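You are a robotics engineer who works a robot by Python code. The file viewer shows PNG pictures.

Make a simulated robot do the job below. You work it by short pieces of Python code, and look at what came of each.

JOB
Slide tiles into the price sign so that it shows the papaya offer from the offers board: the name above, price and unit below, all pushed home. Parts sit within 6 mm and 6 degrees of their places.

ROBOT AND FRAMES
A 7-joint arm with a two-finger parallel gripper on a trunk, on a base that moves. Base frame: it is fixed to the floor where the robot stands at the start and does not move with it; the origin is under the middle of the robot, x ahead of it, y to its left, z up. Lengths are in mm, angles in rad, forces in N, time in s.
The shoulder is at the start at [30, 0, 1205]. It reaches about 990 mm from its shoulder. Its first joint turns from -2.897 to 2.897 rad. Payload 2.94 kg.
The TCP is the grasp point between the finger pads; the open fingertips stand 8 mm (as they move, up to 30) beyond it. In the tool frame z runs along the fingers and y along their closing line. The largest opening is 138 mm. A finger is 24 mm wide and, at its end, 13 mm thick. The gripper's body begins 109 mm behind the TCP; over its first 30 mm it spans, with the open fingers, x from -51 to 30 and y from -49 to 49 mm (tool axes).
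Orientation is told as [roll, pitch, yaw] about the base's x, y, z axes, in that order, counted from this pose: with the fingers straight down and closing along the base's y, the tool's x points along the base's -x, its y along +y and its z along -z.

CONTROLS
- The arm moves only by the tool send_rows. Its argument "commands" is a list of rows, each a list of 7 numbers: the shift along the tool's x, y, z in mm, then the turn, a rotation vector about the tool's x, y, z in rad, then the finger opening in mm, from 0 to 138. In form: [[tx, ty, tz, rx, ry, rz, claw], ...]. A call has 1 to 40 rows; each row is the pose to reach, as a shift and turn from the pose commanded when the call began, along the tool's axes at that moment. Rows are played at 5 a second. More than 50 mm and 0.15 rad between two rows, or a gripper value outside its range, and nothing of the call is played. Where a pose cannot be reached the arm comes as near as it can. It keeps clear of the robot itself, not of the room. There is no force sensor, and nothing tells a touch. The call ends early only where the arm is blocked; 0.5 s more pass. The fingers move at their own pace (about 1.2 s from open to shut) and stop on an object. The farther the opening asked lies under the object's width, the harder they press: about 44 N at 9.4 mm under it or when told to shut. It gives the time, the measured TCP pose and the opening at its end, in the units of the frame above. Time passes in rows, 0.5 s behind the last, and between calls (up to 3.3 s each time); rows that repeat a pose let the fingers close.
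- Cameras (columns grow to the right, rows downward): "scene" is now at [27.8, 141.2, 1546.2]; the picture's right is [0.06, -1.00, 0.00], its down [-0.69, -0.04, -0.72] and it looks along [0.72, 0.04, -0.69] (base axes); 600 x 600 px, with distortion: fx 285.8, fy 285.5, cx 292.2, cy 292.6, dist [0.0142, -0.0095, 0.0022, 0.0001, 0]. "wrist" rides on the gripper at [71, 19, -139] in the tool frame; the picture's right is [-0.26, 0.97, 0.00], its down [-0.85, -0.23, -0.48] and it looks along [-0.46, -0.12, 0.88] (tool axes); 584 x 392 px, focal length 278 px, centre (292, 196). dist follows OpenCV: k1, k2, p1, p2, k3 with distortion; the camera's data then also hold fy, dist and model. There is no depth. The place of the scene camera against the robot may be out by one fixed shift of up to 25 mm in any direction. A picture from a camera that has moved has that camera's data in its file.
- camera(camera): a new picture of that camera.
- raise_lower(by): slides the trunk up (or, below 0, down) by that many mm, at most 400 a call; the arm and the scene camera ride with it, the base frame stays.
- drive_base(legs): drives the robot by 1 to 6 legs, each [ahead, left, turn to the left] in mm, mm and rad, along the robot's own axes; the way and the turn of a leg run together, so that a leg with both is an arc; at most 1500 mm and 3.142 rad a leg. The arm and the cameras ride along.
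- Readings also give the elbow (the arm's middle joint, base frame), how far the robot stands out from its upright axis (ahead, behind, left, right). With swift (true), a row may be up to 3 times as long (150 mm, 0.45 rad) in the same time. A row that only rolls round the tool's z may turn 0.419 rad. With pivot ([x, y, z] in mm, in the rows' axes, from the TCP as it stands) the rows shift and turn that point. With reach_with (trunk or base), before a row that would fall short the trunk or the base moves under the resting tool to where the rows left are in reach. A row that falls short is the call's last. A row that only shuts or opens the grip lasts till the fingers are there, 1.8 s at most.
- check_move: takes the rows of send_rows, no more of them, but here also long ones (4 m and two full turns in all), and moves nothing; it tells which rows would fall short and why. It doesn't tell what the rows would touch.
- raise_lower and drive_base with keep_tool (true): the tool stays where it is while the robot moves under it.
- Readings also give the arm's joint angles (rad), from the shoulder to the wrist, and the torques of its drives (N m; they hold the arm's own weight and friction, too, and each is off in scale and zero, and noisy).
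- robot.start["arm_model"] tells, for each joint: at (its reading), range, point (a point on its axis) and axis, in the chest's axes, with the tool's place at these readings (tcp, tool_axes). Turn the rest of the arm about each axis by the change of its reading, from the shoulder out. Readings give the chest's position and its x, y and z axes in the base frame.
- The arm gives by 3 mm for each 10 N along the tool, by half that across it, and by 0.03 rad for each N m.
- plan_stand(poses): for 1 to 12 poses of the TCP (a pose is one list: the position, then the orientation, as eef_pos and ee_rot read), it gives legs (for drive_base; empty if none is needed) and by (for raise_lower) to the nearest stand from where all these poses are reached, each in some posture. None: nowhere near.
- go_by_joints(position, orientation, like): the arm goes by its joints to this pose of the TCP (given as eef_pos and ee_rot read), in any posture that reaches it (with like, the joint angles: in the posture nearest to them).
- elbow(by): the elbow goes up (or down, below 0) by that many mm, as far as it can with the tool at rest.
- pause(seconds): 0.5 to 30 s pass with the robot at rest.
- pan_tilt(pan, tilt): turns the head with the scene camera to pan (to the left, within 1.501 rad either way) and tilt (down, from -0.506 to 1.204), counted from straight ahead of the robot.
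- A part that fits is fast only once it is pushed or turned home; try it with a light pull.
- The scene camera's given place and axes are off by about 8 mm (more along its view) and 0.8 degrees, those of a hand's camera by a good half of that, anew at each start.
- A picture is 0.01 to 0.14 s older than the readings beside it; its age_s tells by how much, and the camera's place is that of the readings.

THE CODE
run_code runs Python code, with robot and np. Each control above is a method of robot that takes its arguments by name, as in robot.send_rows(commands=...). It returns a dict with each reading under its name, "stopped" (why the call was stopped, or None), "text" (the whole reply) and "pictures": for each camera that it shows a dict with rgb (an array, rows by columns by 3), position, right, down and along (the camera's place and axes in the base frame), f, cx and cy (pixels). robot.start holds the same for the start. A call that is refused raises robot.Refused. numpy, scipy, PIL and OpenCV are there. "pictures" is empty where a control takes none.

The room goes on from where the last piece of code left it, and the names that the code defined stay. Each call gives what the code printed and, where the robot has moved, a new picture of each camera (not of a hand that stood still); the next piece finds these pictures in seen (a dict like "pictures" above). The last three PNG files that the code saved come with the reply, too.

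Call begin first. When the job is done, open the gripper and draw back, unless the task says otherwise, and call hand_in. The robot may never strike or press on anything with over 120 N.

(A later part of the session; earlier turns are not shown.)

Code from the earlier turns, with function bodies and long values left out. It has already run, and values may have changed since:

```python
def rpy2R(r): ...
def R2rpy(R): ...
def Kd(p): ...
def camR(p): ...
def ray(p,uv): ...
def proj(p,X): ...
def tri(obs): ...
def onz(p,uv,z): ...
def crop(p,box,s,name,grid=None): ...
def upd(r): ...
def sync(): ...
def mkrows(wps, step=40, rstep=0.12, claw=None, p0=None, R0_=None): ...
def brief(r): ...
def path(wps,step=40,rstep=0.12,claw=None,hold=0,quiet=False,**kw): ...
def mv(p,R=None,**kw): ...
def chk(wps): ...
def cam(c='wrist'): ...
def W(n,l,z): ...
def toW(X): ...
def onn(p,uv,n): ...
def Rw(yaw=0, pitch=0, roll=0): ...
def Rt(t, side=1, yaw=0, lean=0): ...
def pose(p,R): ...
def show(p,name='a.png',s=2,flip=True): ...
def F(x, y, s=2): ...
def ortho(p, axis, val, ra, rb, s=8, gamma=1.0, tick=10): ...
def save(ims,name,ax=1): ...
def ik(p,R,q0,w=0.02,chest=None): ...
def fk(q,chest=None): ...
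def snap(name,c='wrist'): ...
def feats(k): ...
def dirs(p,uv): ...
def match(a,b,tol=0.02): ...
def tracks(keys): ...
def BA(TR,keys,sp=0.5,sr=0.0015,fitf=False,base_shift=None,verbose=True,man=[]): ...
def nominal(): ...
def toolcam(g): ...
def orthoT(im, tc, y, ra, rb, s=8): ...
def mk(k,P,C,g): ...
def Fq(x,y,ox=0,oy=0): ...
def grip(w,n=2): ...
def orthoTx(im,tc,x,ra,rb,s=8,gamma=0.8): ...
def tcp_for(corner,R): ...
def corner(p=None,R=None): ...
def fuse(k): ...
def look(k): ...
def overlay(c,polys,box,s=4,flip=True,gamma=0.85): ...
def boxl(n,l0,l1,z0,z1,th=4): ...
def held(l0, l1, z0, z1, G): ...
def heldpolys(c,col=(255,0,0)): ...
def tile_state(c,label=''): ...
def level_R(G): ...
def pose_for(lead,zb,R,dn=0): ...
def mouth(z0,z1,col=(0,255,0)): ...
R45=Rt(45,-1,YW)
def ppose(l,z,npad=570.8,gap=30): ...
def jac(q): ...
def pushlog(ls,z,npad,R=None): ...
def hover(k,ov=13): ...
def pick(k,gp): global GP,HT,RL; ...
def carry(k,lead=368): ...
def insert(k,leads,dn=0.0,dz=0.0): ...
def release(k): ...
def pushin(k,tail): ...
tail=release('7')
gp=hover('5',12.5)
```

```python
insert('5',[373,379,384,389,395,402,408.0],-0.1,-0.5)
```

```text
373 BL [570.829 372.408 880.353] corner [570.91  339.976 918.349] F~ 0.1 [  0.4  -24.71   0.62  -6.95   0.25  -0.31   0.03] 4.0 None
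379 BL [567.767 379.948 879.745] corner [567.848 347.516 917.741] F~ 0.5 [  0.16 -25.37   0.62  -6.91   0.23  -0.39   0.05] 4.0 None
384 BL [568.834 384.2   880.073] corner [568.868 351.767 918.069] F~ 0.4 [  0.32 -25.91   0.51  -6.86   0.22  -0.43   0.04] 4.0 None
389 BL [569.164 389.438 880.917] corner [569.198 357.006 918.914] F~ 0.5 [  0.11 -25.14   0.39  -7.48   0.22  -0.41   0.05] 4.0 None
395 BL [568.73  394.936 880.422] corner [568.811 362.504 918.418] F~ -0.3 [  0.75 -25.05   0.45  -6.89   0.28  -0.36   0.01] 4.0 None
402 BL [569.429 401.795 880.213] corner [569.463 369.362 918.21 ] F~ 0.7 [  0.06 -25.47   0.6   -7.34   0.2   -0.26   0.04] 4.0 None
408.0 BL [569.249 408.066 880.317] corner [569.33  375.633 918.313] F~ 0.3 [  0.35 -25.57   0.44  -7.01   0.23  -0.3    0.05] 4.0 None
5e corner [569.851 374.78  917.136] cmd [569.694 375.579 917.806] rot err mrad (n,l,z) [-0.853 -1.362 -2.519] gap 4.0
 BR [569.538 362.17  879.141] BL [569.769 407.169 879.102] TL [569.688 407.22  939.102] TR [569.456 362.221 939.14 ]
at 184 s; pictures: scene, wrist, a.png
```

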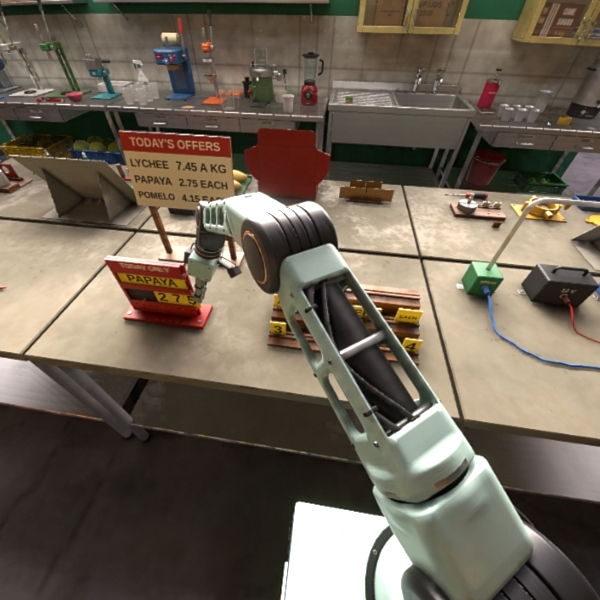

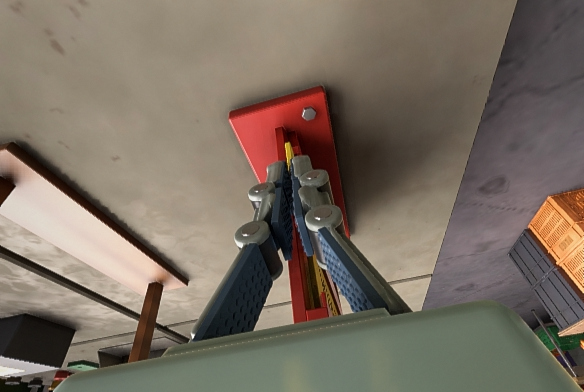

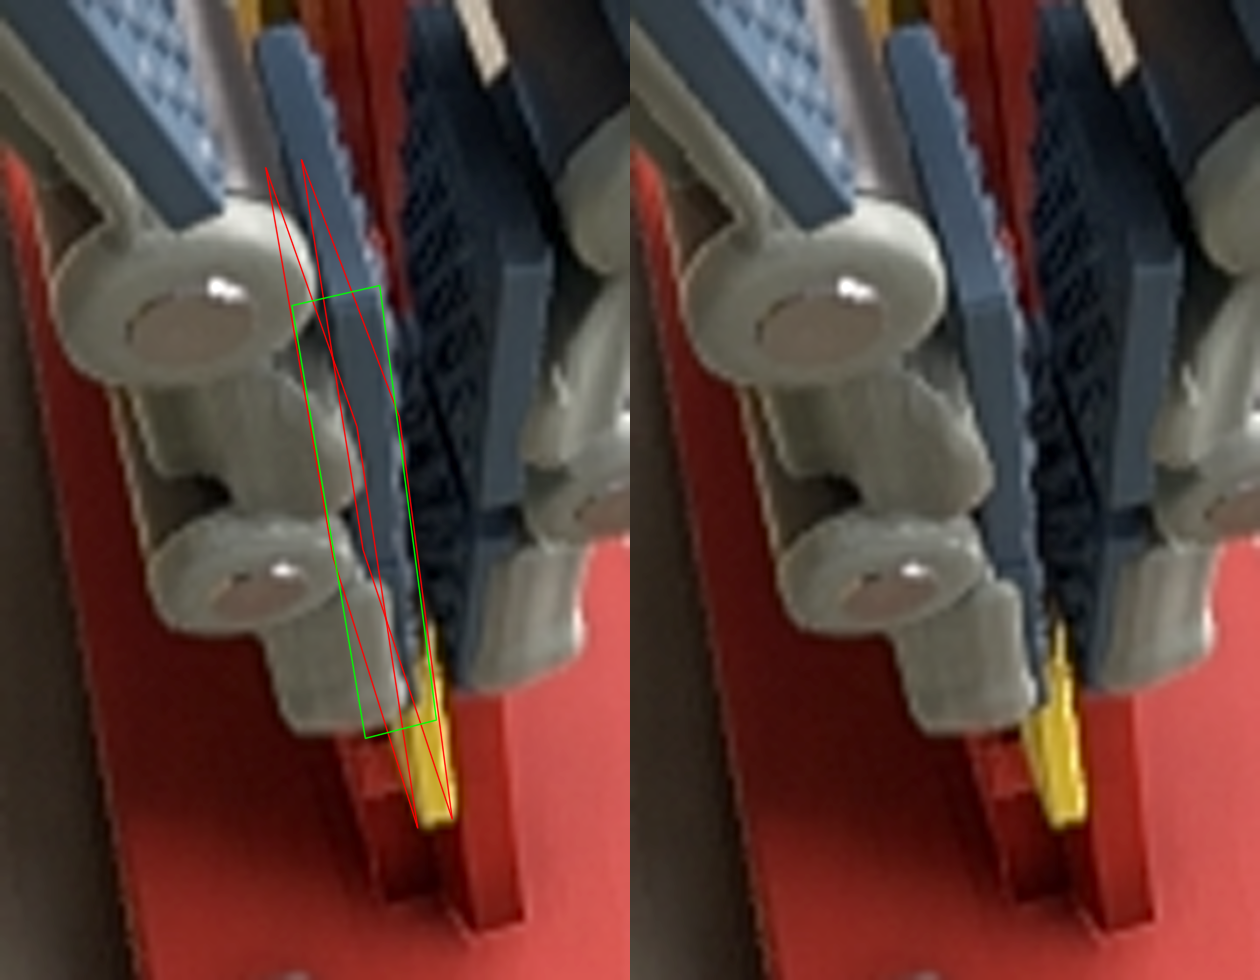

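```python
tail=release('5')
```

```text
t 185.3 p [462.9, 485.2, 940.8] rot [-0.002, -0.351, 1.82] gap 12.0 stopped None
5f corner [569.906 374.614 917.091] cmd [569.694 375.579 917.806] rot err mrad (n,l,z) [-0.983 -1.142 -2.493] gap 12.0
t 186.6 p [470.9, 458.0, 941.3] rot [-0.003, -0.353, 1.82] gap 12.0 stopped None
   err [0.616 1.358 0.382] [ 0.003 -0.002 -0.002]
5g corner [570.517 346.784 918.02 ] cmd [569.694 345.579 917.806] rot err mrad (n,l,z) [ 2.111 -1.353 -3.495] gap 12.0
t 188.3 p [491.1, 452.5, 921.5] rot [-0.003, -0.784, 1.82] gap 30.0 stopped None
   err [ 0.417  0.053 -0.021] [-0.001 -0.002 -0.003]
[-0.19, 1.155, 0.475, 1.267, 0.595, 0.548, -1.712] [382.9, 27.0, 1323.6]
5h corner [588.252 344.43  909.6  ] cmd [588.413 344.17  909.5  ] rot err mrad (n,l,z) [-2.13  -1.927 -3.376] gap 30.0
at 188 s; pictures: scene, wrist, a.png, b.png
```

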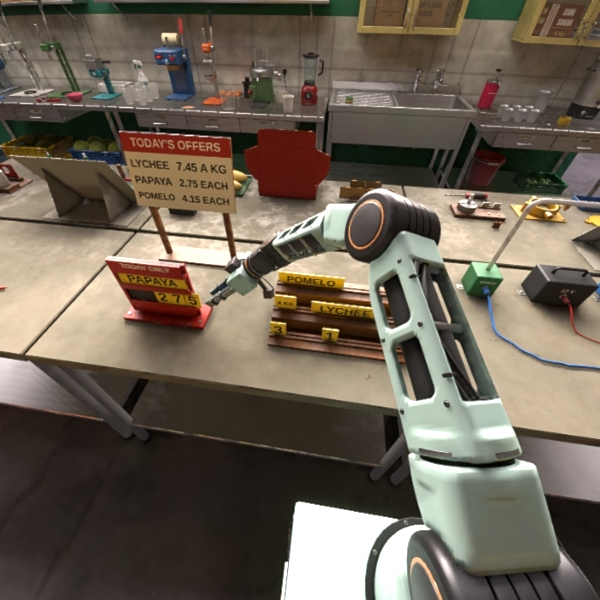

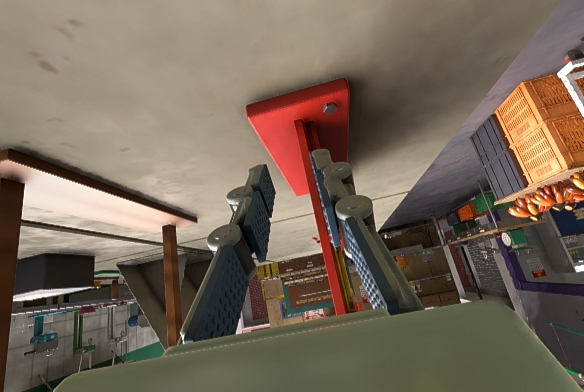

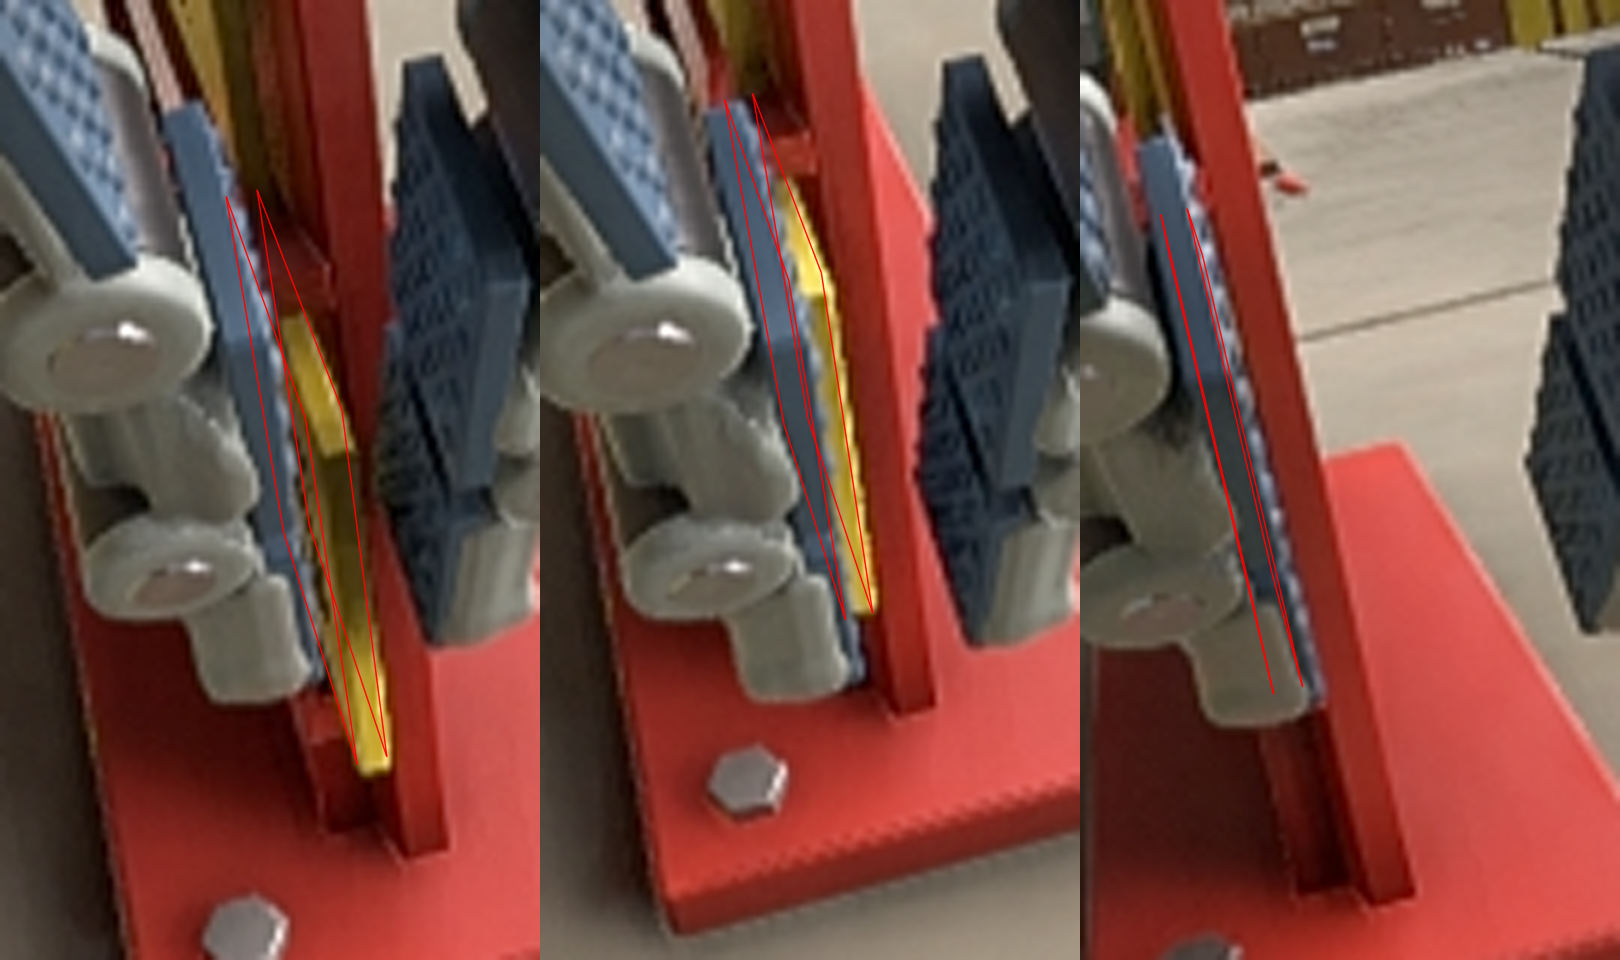

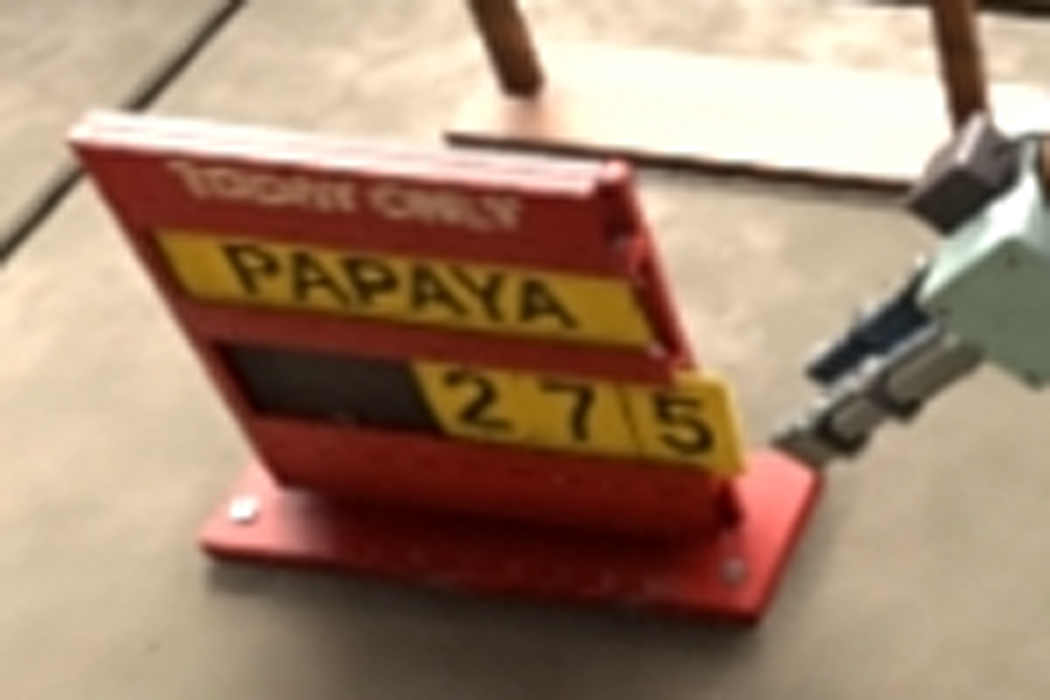

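```python
pushin('5',tail)
gp=hover('E',16)
```

```text
t 189.4 p [486.7, 466.2, 922.0] rot [-0.001, -0.782, 1.818] gap 30.0 stopped None
   err [-0.319  0.24   0.979] [-0.003 -0.002 -0.004]
364.169773181131 meas [587.442 364.866 909.466] lag -0.7 F~ 0.0 [  0.57 -24.82   5.49  -5.78   0.4    0.21   0.01] 30.0 None
369 meas [588.482 369.224 909.309] lag -0.2 F~ 0.1 [  0.3  -24.23   5.38  -5.44   0.46   0.03   0.05] 30.0 None
371 meas [587.325 371.545 908.611] lag -0.5 F~ 0.0 [  0.16 -23.8    5.5   -5.98   0.4    0.23   0.03] 30.0 None
375 meas [585.824 374.931 909.614] lag 0.1 F~ 0.0 [  0.49 -24.22   5.62  -5.7    0.45   0.02   0.02] 30.0 None
379 meas [585.301 378.36  909.419] lag 0.6 F~ 0.4 [  0.23 -24.8    5.69  -5.61   0.43   0.03   0.05] 30.0 None
383 meas [585.769 381.963 909.019] lag 1.0 F~ 0.0 [  0.59 -24.75   5.72  -5.5    0.49  -0.02  -0.01] 30.0 None
386 meas [585.973 386.059 909.488] lag -0.1 F~ -0.3 [  0.43 -24.22   5.25  -5.81   0.41   0.09   0.06] 30.0 None
5i corner [585.922 385.581 909.466] cmd [586.022 386.    909.   ] rot err mrad (n,l,z) [-2.794 -0.852 -3.516] gap 30.0
t 196.3 p [487.3, 451.5, 921.2] rot [-0.001, -0.784, 1.819] gap 30.0 stopped None
   err [-0.563 -1.075  0.179] [-0.001 -0.001 -0.003]
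every row is in reach
t 201.4 p [657.9, -120.5, 1001.1] rot [-0.001, -0.353, 1.823] gap 20.2 stopped None
   err [-0.932 -1.472 -0.047] [0.004 0.    0.001]
t 202.2 p [658.8, -121.1, 971.1] rot [-0.001, -0.351, 1.822] gap 20.2 stopped None
   err [-0.032 -2.072 -0.047] [ 0.002 -0.     0.   ]
[0.387, 0.89, 0.007, 1.307, 0.363, 1.103, -2.14] [381.0, -172.7, 1404.4]
hE corner [ 607.559 -260.44   947.542] cmd [ 608.1 -259.   948. ] rot err mrad (n,l,z) [ 3.199 -1.787  0.063] gap 20.2
at 202 s; pictures: scene, wrist, b.png, a.png
```

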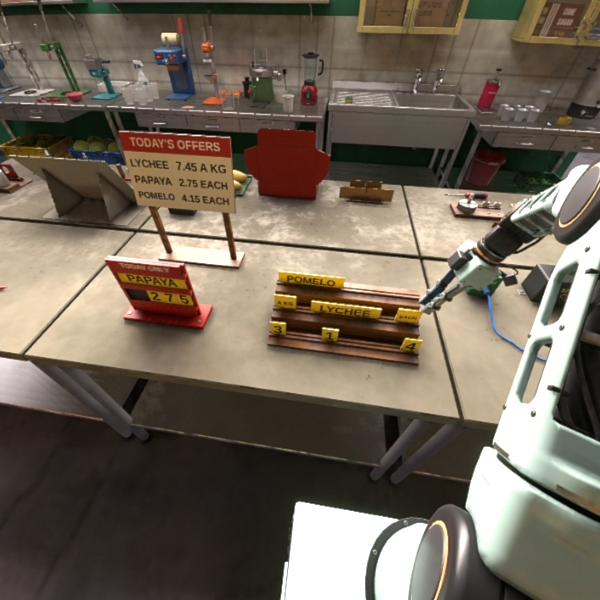

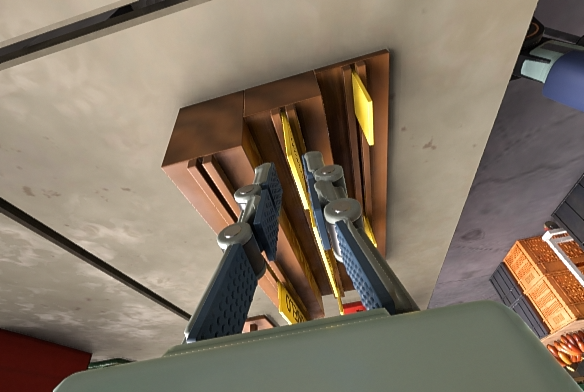

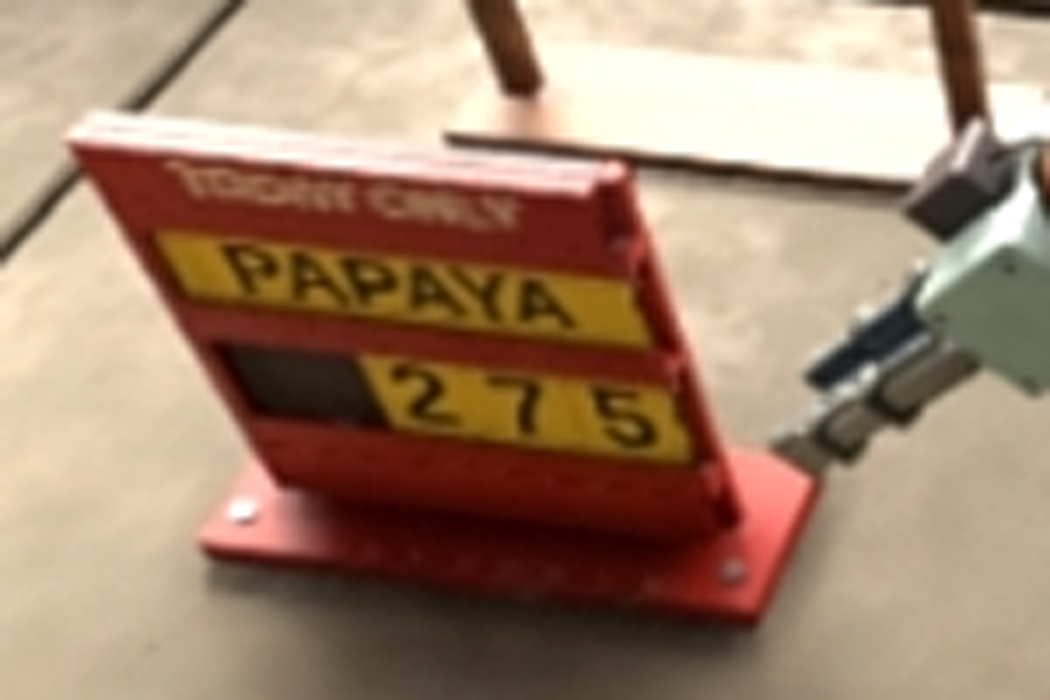

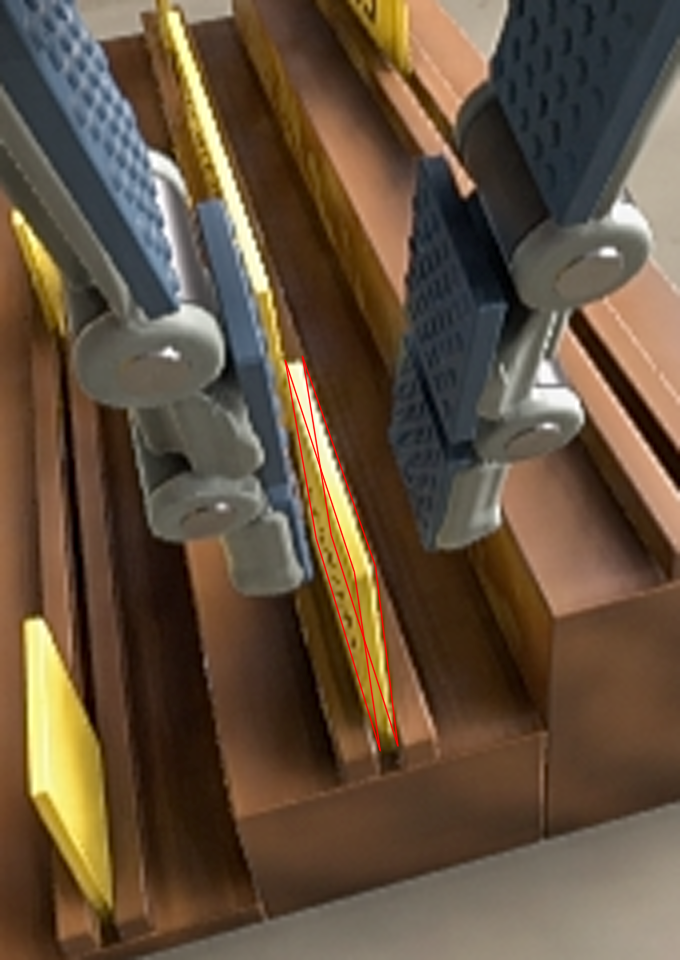

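```python
pick('E',gp-[0.3,0,0])
```

```text
t 203.7 p [658.1, -117.8, 930.3] rot [-0.001, -0.351, 1.822] gap 20.2 stopped None
   err [-0.54   0.385 -0.847] [ 0.002 -0.     0.   ]
Ea corner [ 607.881 -258.193  907.425] cmd [ 608.125 -258.136  908.   ] rot err mrad (n,l,z) [ 2.933 -2.223 -0.184] gap 20.2
t 204.5 p [658.1, -117.9, 930.3] rot [-0.001, -0.351, 1.822] gap 8.1 stopped None
t 205.7 p [658.1, -117.9, 930.2] rot [-0.001, -0.351, 1.822] gap 3.9 stopped None
Eb corner [ 607.9   -258.276  907.342] cmd [ 608.125 -258.136  908.   ] rot err mrad (n,l,z) [ 2.363 -3.135 -0.287] gap 3.9
[[ 16.444   0.3    58.524]
 [-44.577   0.3    80.917]
 [-65.247   0.3    24.59 ]
 [ -4.227   0.3     2.198]
 [ 16.444   0.3    58.524]]
t 206.9 p [658.2, -118.6, 954.7] rot [-0.001, -0.351, 1.822] gap 3.9 stopped None
   err [-0.44  -0.415 -0.447] [ 0.002 -0.     0.   ]
Ec corner [ 607.882 -259.579  931.682] cmd [ 608.125 -258.136  932.   ] rot err mrad (n,l,z) [ 2.309 -2.144 -0.7  ] gap 3.9
at 207 s; pictures: scene, wrist, a.png
```

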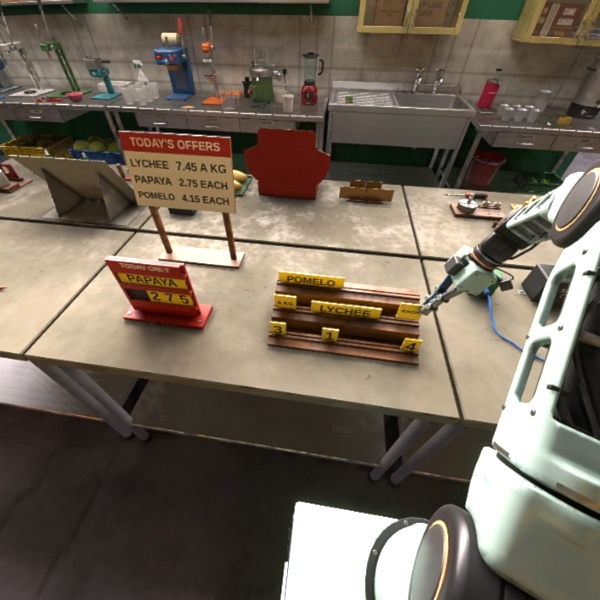

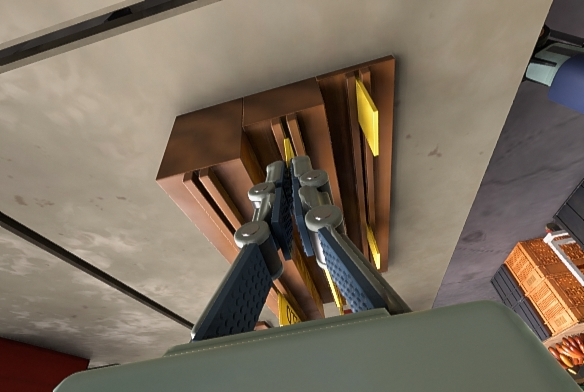

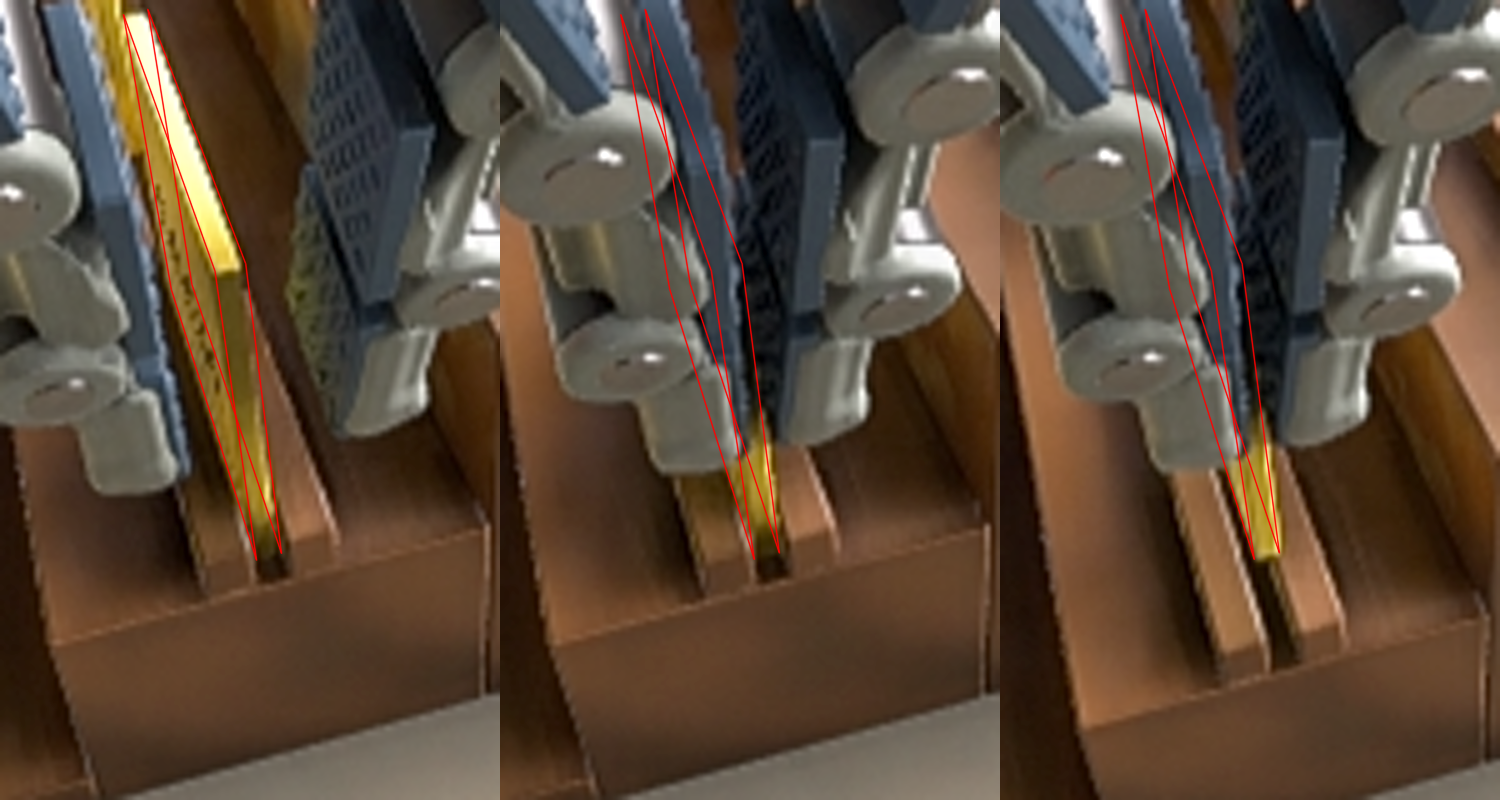

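```python
carry('E')
```

```text
every row is in reach
t 212.6 p [482.5, 408.0, 940.6] rot [-0.002, -0.359, 1.82] gap 3.9 stopped None
   err [ 0.031 -1.106 -0.307] [ 0.008 -0.    -0.002]
t 213.8 p [478.0, 430.5, 941.1] rot [-0.002, -0.358, 1.82] gap 3.9 stopped None
   err [ 1.232 -0.889  0.193] [ 0.007 -0.    -0.002]
[-0.548, 1.011, 0.073, 1.166, 0.33, 0.789, -1.197] [302.8, 104.1, 1367.0]
Ed corner [569.9   318.277 917.853] cmd [569.648 319.531 917.816] rot err mrad (n,l,z) [ 5.661 -1.961 -1.239] gap 3.9
 BR [569.609 301.959 880.243] BL [569.86  366.957 880.612] TL [569.742 366.618 940.61 ] TR [569.492 301.62  940.242]
at 214 s; pictures: scene, wrist, a.png, b.png
```

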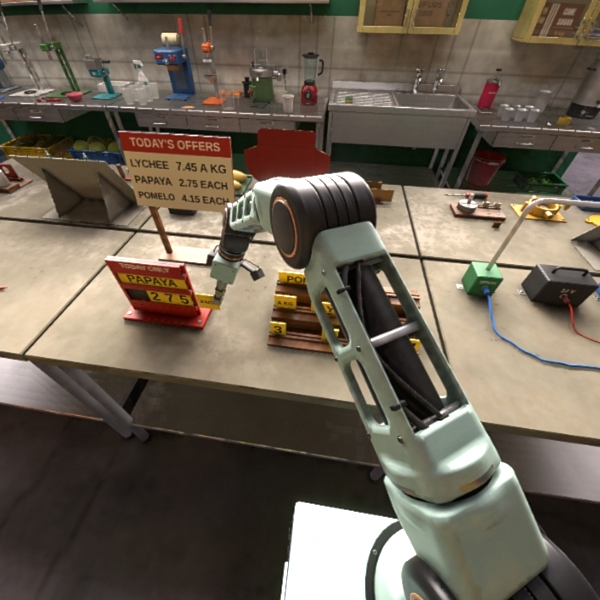

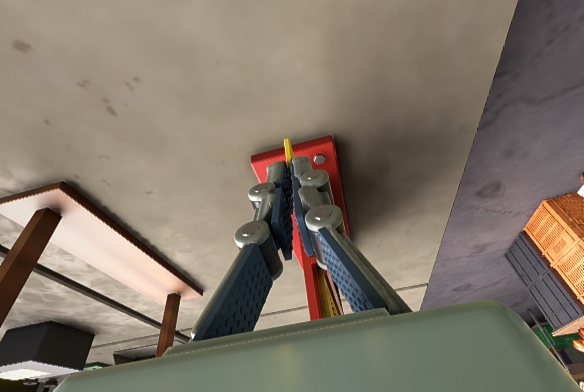

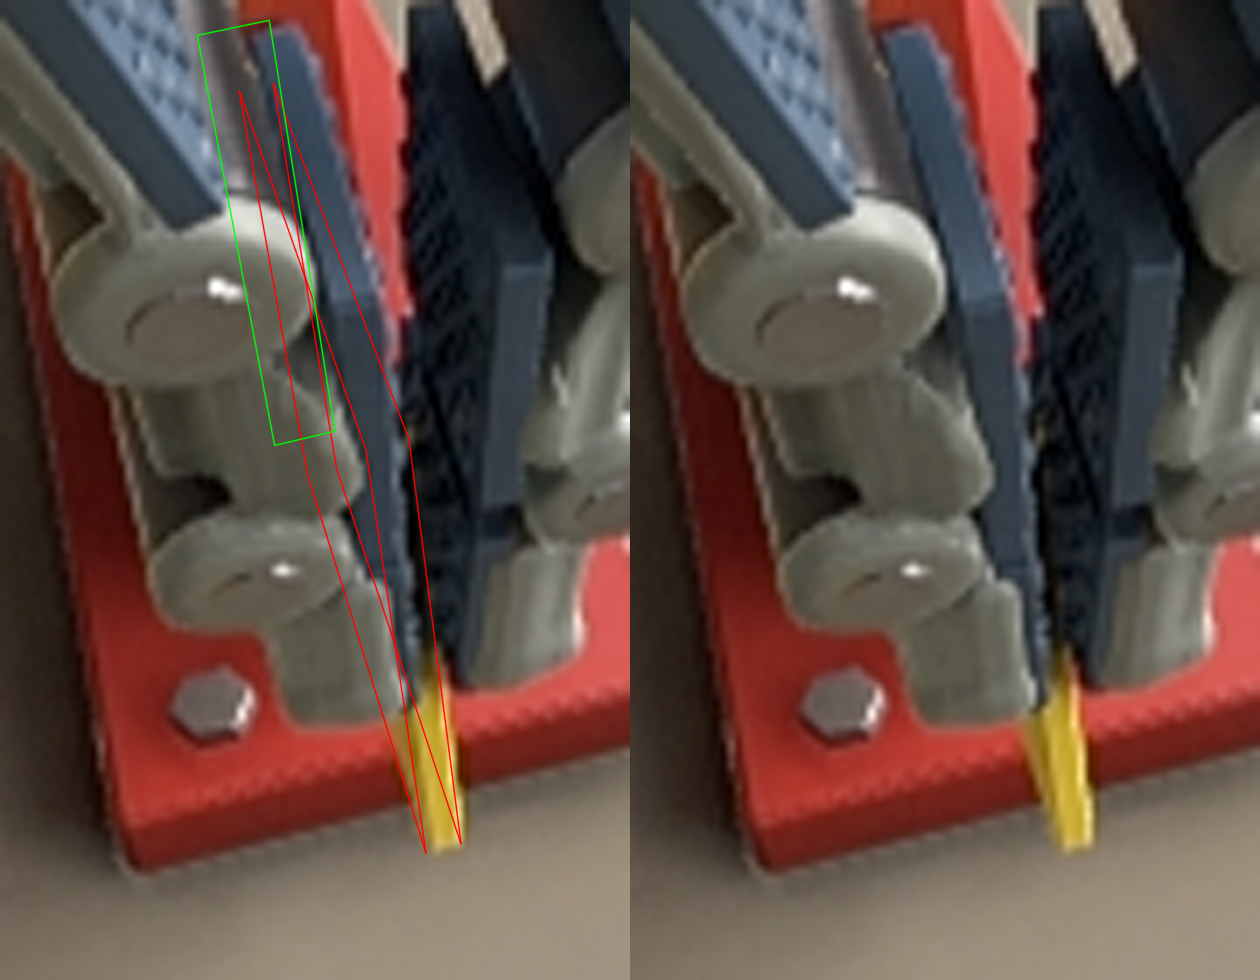

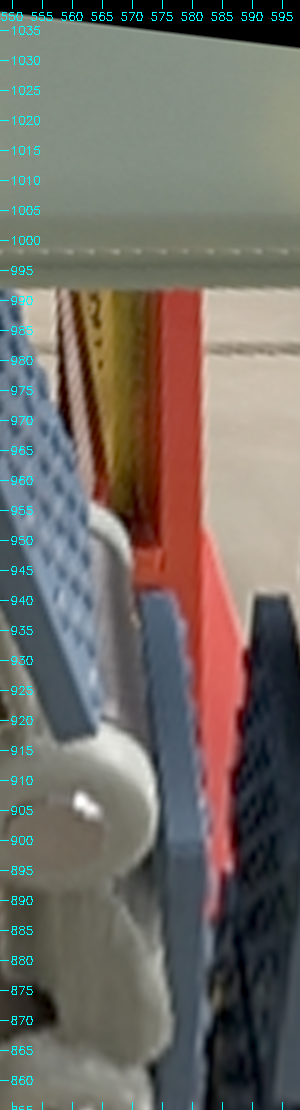

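```python
insert('E',[373,379,384,389,396,403,409,416,423.5],-0.1,-0.3)
```

```text
373 BL [570.476 372.078 880.275] corner [570.536 323.374 917.486] F~ 0.2 [  0.36 -24.5    0.87  -6.92   0.25  -0.28   0.04] 3.9 None
379 BL [569.39  378.98  880.797] corner [569.45  330.276 918.008] F~ 0.7 [  0.08 -25.37   0.84  -7.03   0.25  -0.18   0.03] 3.9 None
384 BL [569.86  384.961 881.529] corner [569.919 336.257 918.74 ] F~ 0.4 [  0.41 -24.97   0.97  -6.76   0.26  -0.4    0.  ] 3.9 None
389 BL [568.94  389.048 880.746] corner [568.947 340.344 917.957] F~ 0.2 [  1.08 -25.22   1.55  -6.5    0.37  -0.33  -0.02] 3.9 None
396 BL [569.401 394.714 881.332] corner [569.409 346.011 918.543] F~ 1.0 [ -0.15 -24.6    1.06  -7.09   0.3   -0.31   0.04] 3.9 None
403 BL [569.972 403.355 881.806] corner [570.031 354.651 919.017] F~ 0.0 [  0.93 -24.79   0.86  -7.42   0.28  -0.25   0.02] 3.9 None
409 BL [569.265 409.063 881.713] corner [569.325 360.359 918.924] F~ 0.4 [  0.64 -25.92   1.06  -6.53   0.3   -0.44  -0.01] 3.9 None
416 BL [569.769 416.021 881.47 ] corner [569.829 367.317 918.681] F~ 0.6 [  0.56 -26.09   0.9   -6.92   0.28  -0.54   0.02] 3.9 None
423.5 BL [570.46  423.038 881.916] corner [570.416 374.334 919.127] F~ 0.1 [  1.41 -26.34   1.14  -7.03   0.35  -0.43   0.02] 3.9 None
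Ee corner [570.528 373.954 918.994] cmd [569.692 375.031 917.516] rot err mrad (n,l,z) [ 6.363 -1.792 -0.392] gap 3.9
 BR [570.246 357.663 881.373] BL [570.441 422.661 881.787] TL [570.334 422.28  941.786] TR [570.139 357.282 941.372]
at 222 s; pictures: scene, wrist, a.png
```

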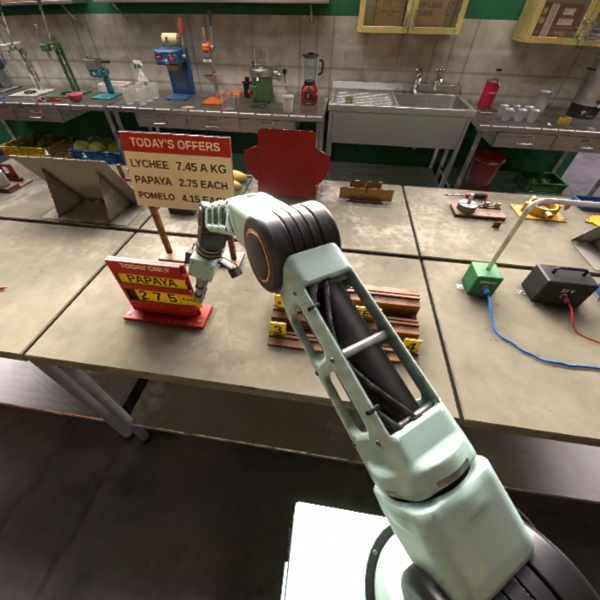

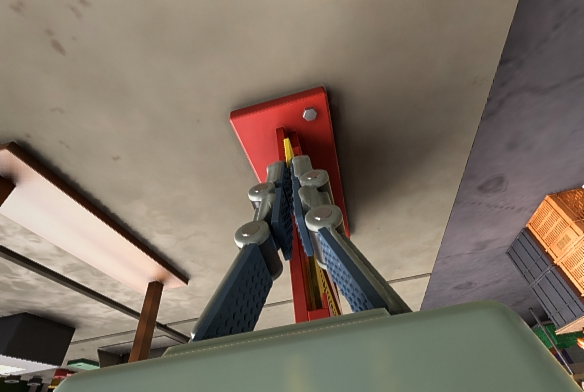

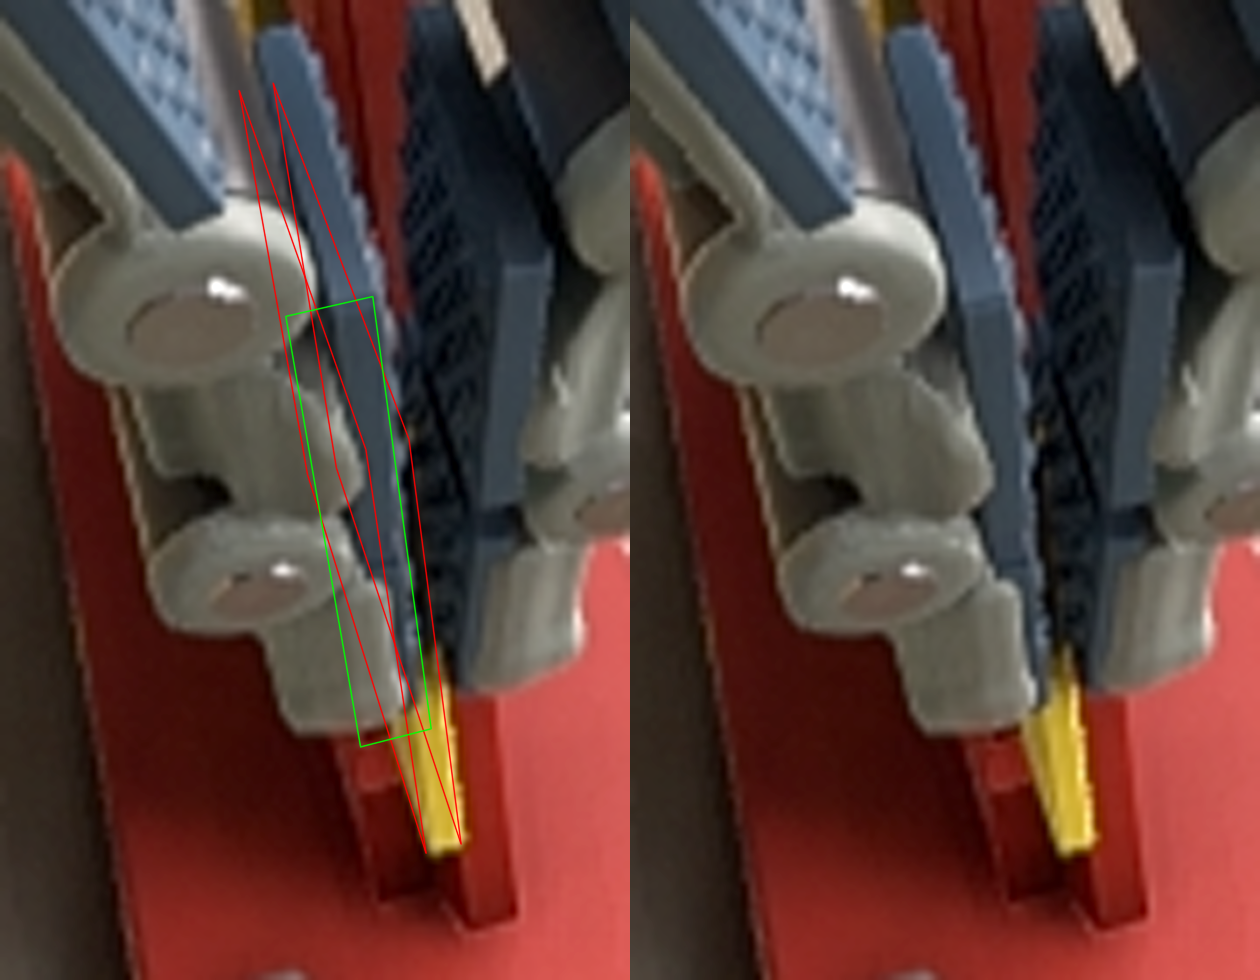

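```python
tail=release('E')
```

```text
t 222.8 p [463.3, 484.5, 941.9] rot [-0.002, -0.35, 1.823] gap 11.8 stopped None
Ef corner [569.991 374.182 918.28 ] cmd [569.692 375.031 917.516] rot err mrad (n,l,z) [-2.095 -2.478  1.186] gap 11.8
t 224.1 p [470.3, 456.0, 940.6] rot [-0.003, -0.351, 1.82] gap 11.8 stopped None
   err [-0.126 -0.088 -0.007] [ 0.    -0.003 -0.002]
Eg corner [569.383 344.178 917.67 ] cmd [569.692 345.031 917.516] rot err mrad (n,l,z) [-0.999 -2.635 -0.741] gap 11.8
t 225.8 p [491.1, 447.9, 922.8] rot [0.0, -0.786, 1.821] gap 30.2 stopped None
   err [-0.7   -0.181  1.279] [ 0.001  0.    -0.   ]
[-0.166, 1.155, 0.497, 1.279, 0.571, 0.548, -1.709] [386.9, 20.9, 1322.6]
Eh corner [587.477 339.474 910.796] cmd [588.401 339.663 909.5  ] rot err mrad (n,l,z) [ 1.052 -0.043  0.342] gap 30.2
at 226 s; pictures: scene, wrist, a.png, b.png
```

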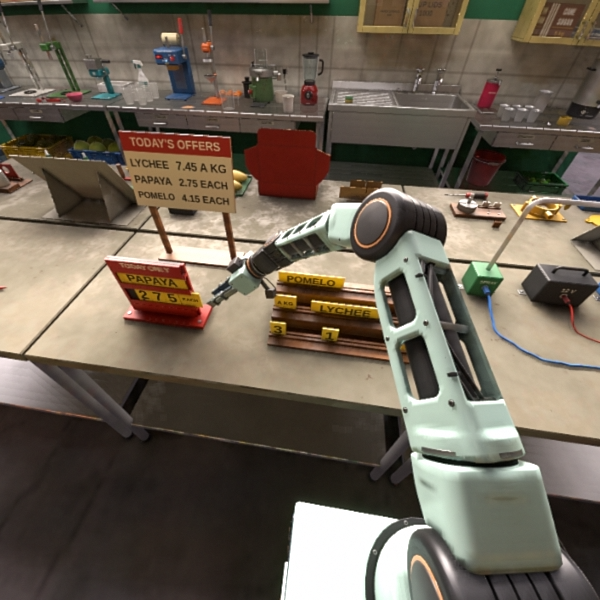

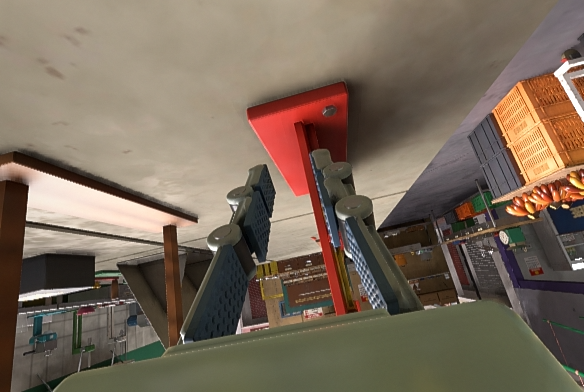

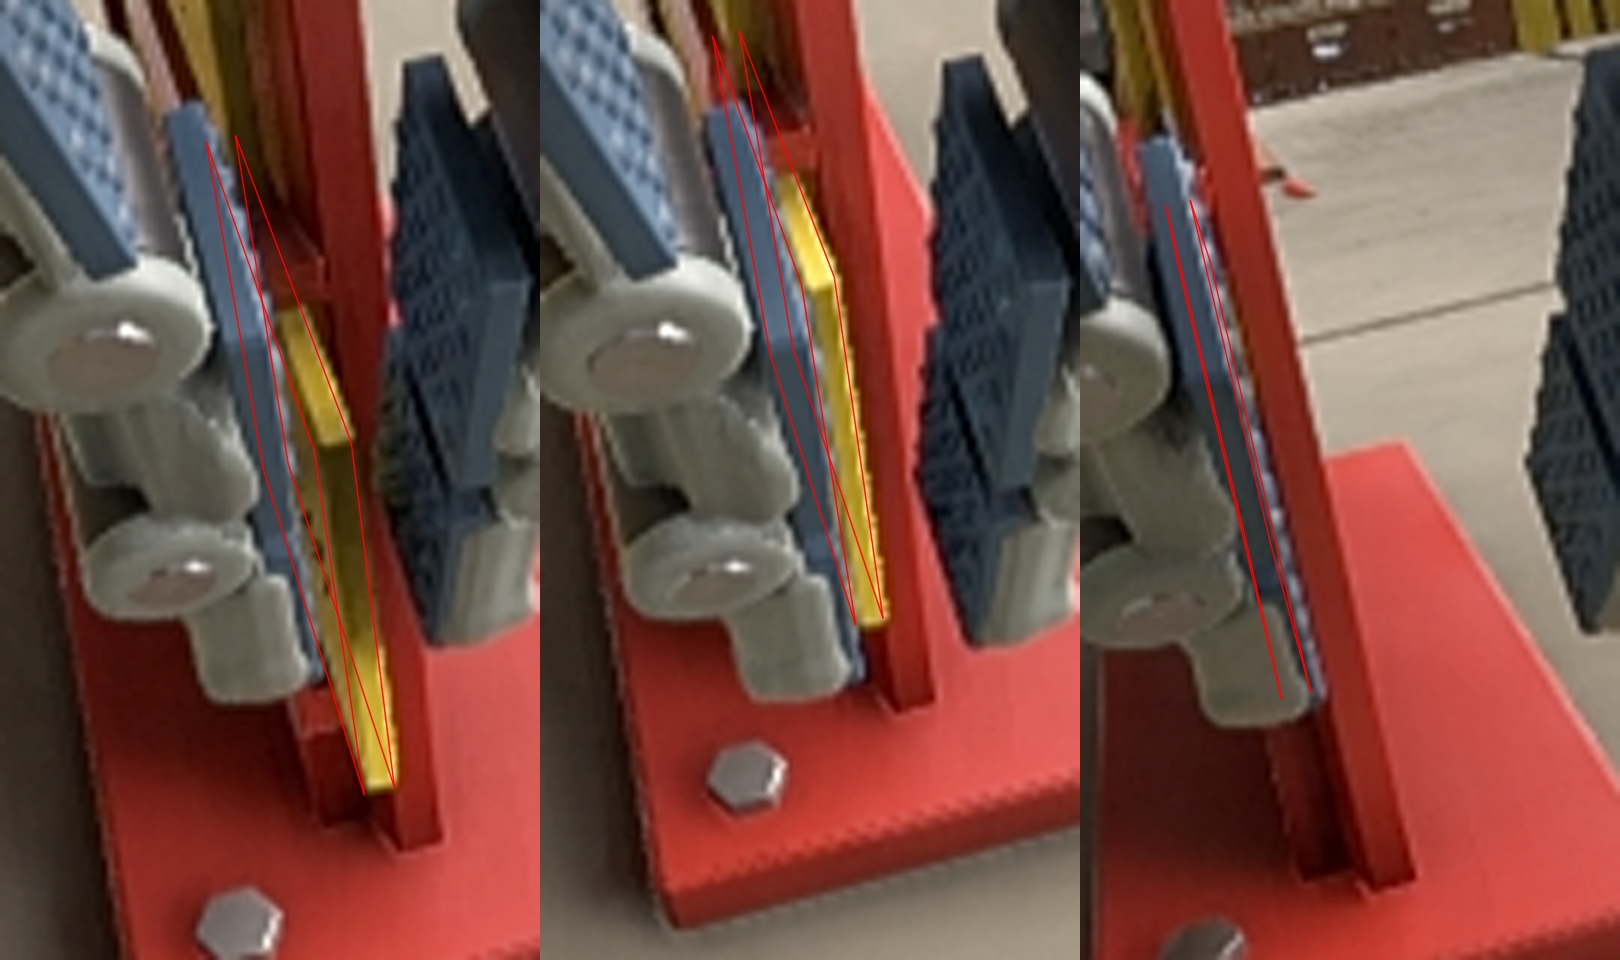

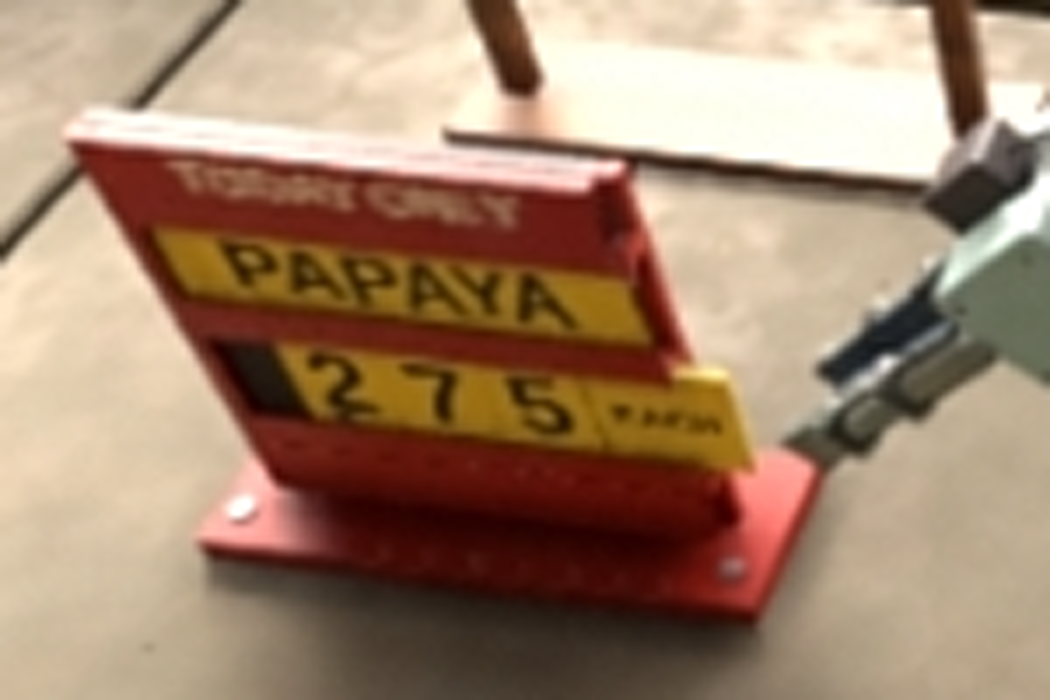

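```python
r=path([(ppose(tail-4,909,573.3),R45)],step=5,hold=0)
pushlog([tail+2,364,369],909,573.0)
pushlog([371],909,571.2)
pushlog([375,379,383,385,386.5,388,389.5,391],909,571.2)
c=look('Ei')
r=path([(ppose(384,909,571.0),R45),(ppose(376,909,570.8),R45),(ppose(335,909,570.8),R45)],step=6,hold=0)
s=cam('scene');crop(s,(95,240,245,340),7,'b.png')
```

```text
t 226.8 p [488.2, 460.7, 921.0] rot [0.001, -0.785, 1.818] gap 30.2 stopped None
   err [ 0.064 -0.894 -0.021] [-0.001  0.001 -0.003]
359.6629272305714 meas [588.696 359.693 909.331] lag -0.0 F~ 0.0 [  0.58 -23.93   6.28  -5.16   0.47   0.05   0.  ] 30.2 None
364 meas [588.367 364.084 909.629] lag -0.1 F~ -0.4 [  0.34 -23.68   5.51  -5.86   0.42   0.22   0.04] 30.2 None
369 meas [588.263 368.254 909.492] lag 0.7 F~ -0.5 [  0.73 -24.36   5.78  -5.51   0.48   0.07   0.04] 30.2 None
371 meas [586.89  370.669 909.597] lag 0.3 F~ 0.0 [  0.08 -24.18   5.49  -6.02   0.41   0.09   0.06] 29.5 None
375 meas [586.011 374.924 909.327] lag 0.1 F~ 0.0 [  0.35 -24.24   5.83  -5.6    0.49   0.01   0.04] 30.2 None
379 meas [585.601 378.589 909.648] lag 0.4 F~ -0.4 [  0.61 -24.43   5.67  -5.56   0.45  -0.03   0.02] 30.2 None
383 meas [586.587 383.106 909.512] lag -0.1 F~ -0.5 [  0.47 -24.3    5.4   -5.93   0.44   0.04   0.08] 30.2 None
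385 meas [586.361 384.666 910.351] lag 0.3 F~ -0.1 [  0.26 -24.25   5.55  -5.71   0.44   0.01   0.05] 30.2 None
386.5 meas [585.947 385.742 909.715] lag 0.8 F~ 0.8 [ -0.36 -24.16   5.83  -6.22   0.47   0.21   0.06] 30.2 None
388 meas [586.896 386.425 909.541] lag 1.6 F~ 3.2 [ -1.73 -24.75   6.77  -6.     0.64   0.22   0.08] 30.2 None
389.5 meas [587.137 386.797 909.227] lag 2.7 F~ 5.2 [ -2.87 -24.97   7.64  -6.29   0.75   0.19   0.09] 30.2 None
391 meas [587.197 387.261 910.061] lag 3.7 F~ 8.8 [ -5.11 -24.67   8.97  -6.63   0.94   0.08   0.13] 30.2 None
Ei corner [586.957 385.665 909.746] cmd [586.235 391.    909.   ] rot err mrad (n,l,z) [-1.349  1.075 -0.037] gap 30.2
t 237.1 p [489.8, 442.5, 922.5] rot [0.002, -0.787, 1.818] gap 30.2 stopped None
   err [-0.541 -0.387  1.479] [ 0.001  0.002 -0.002]
at 237 s; pictures: scene, wrist, b.png
```

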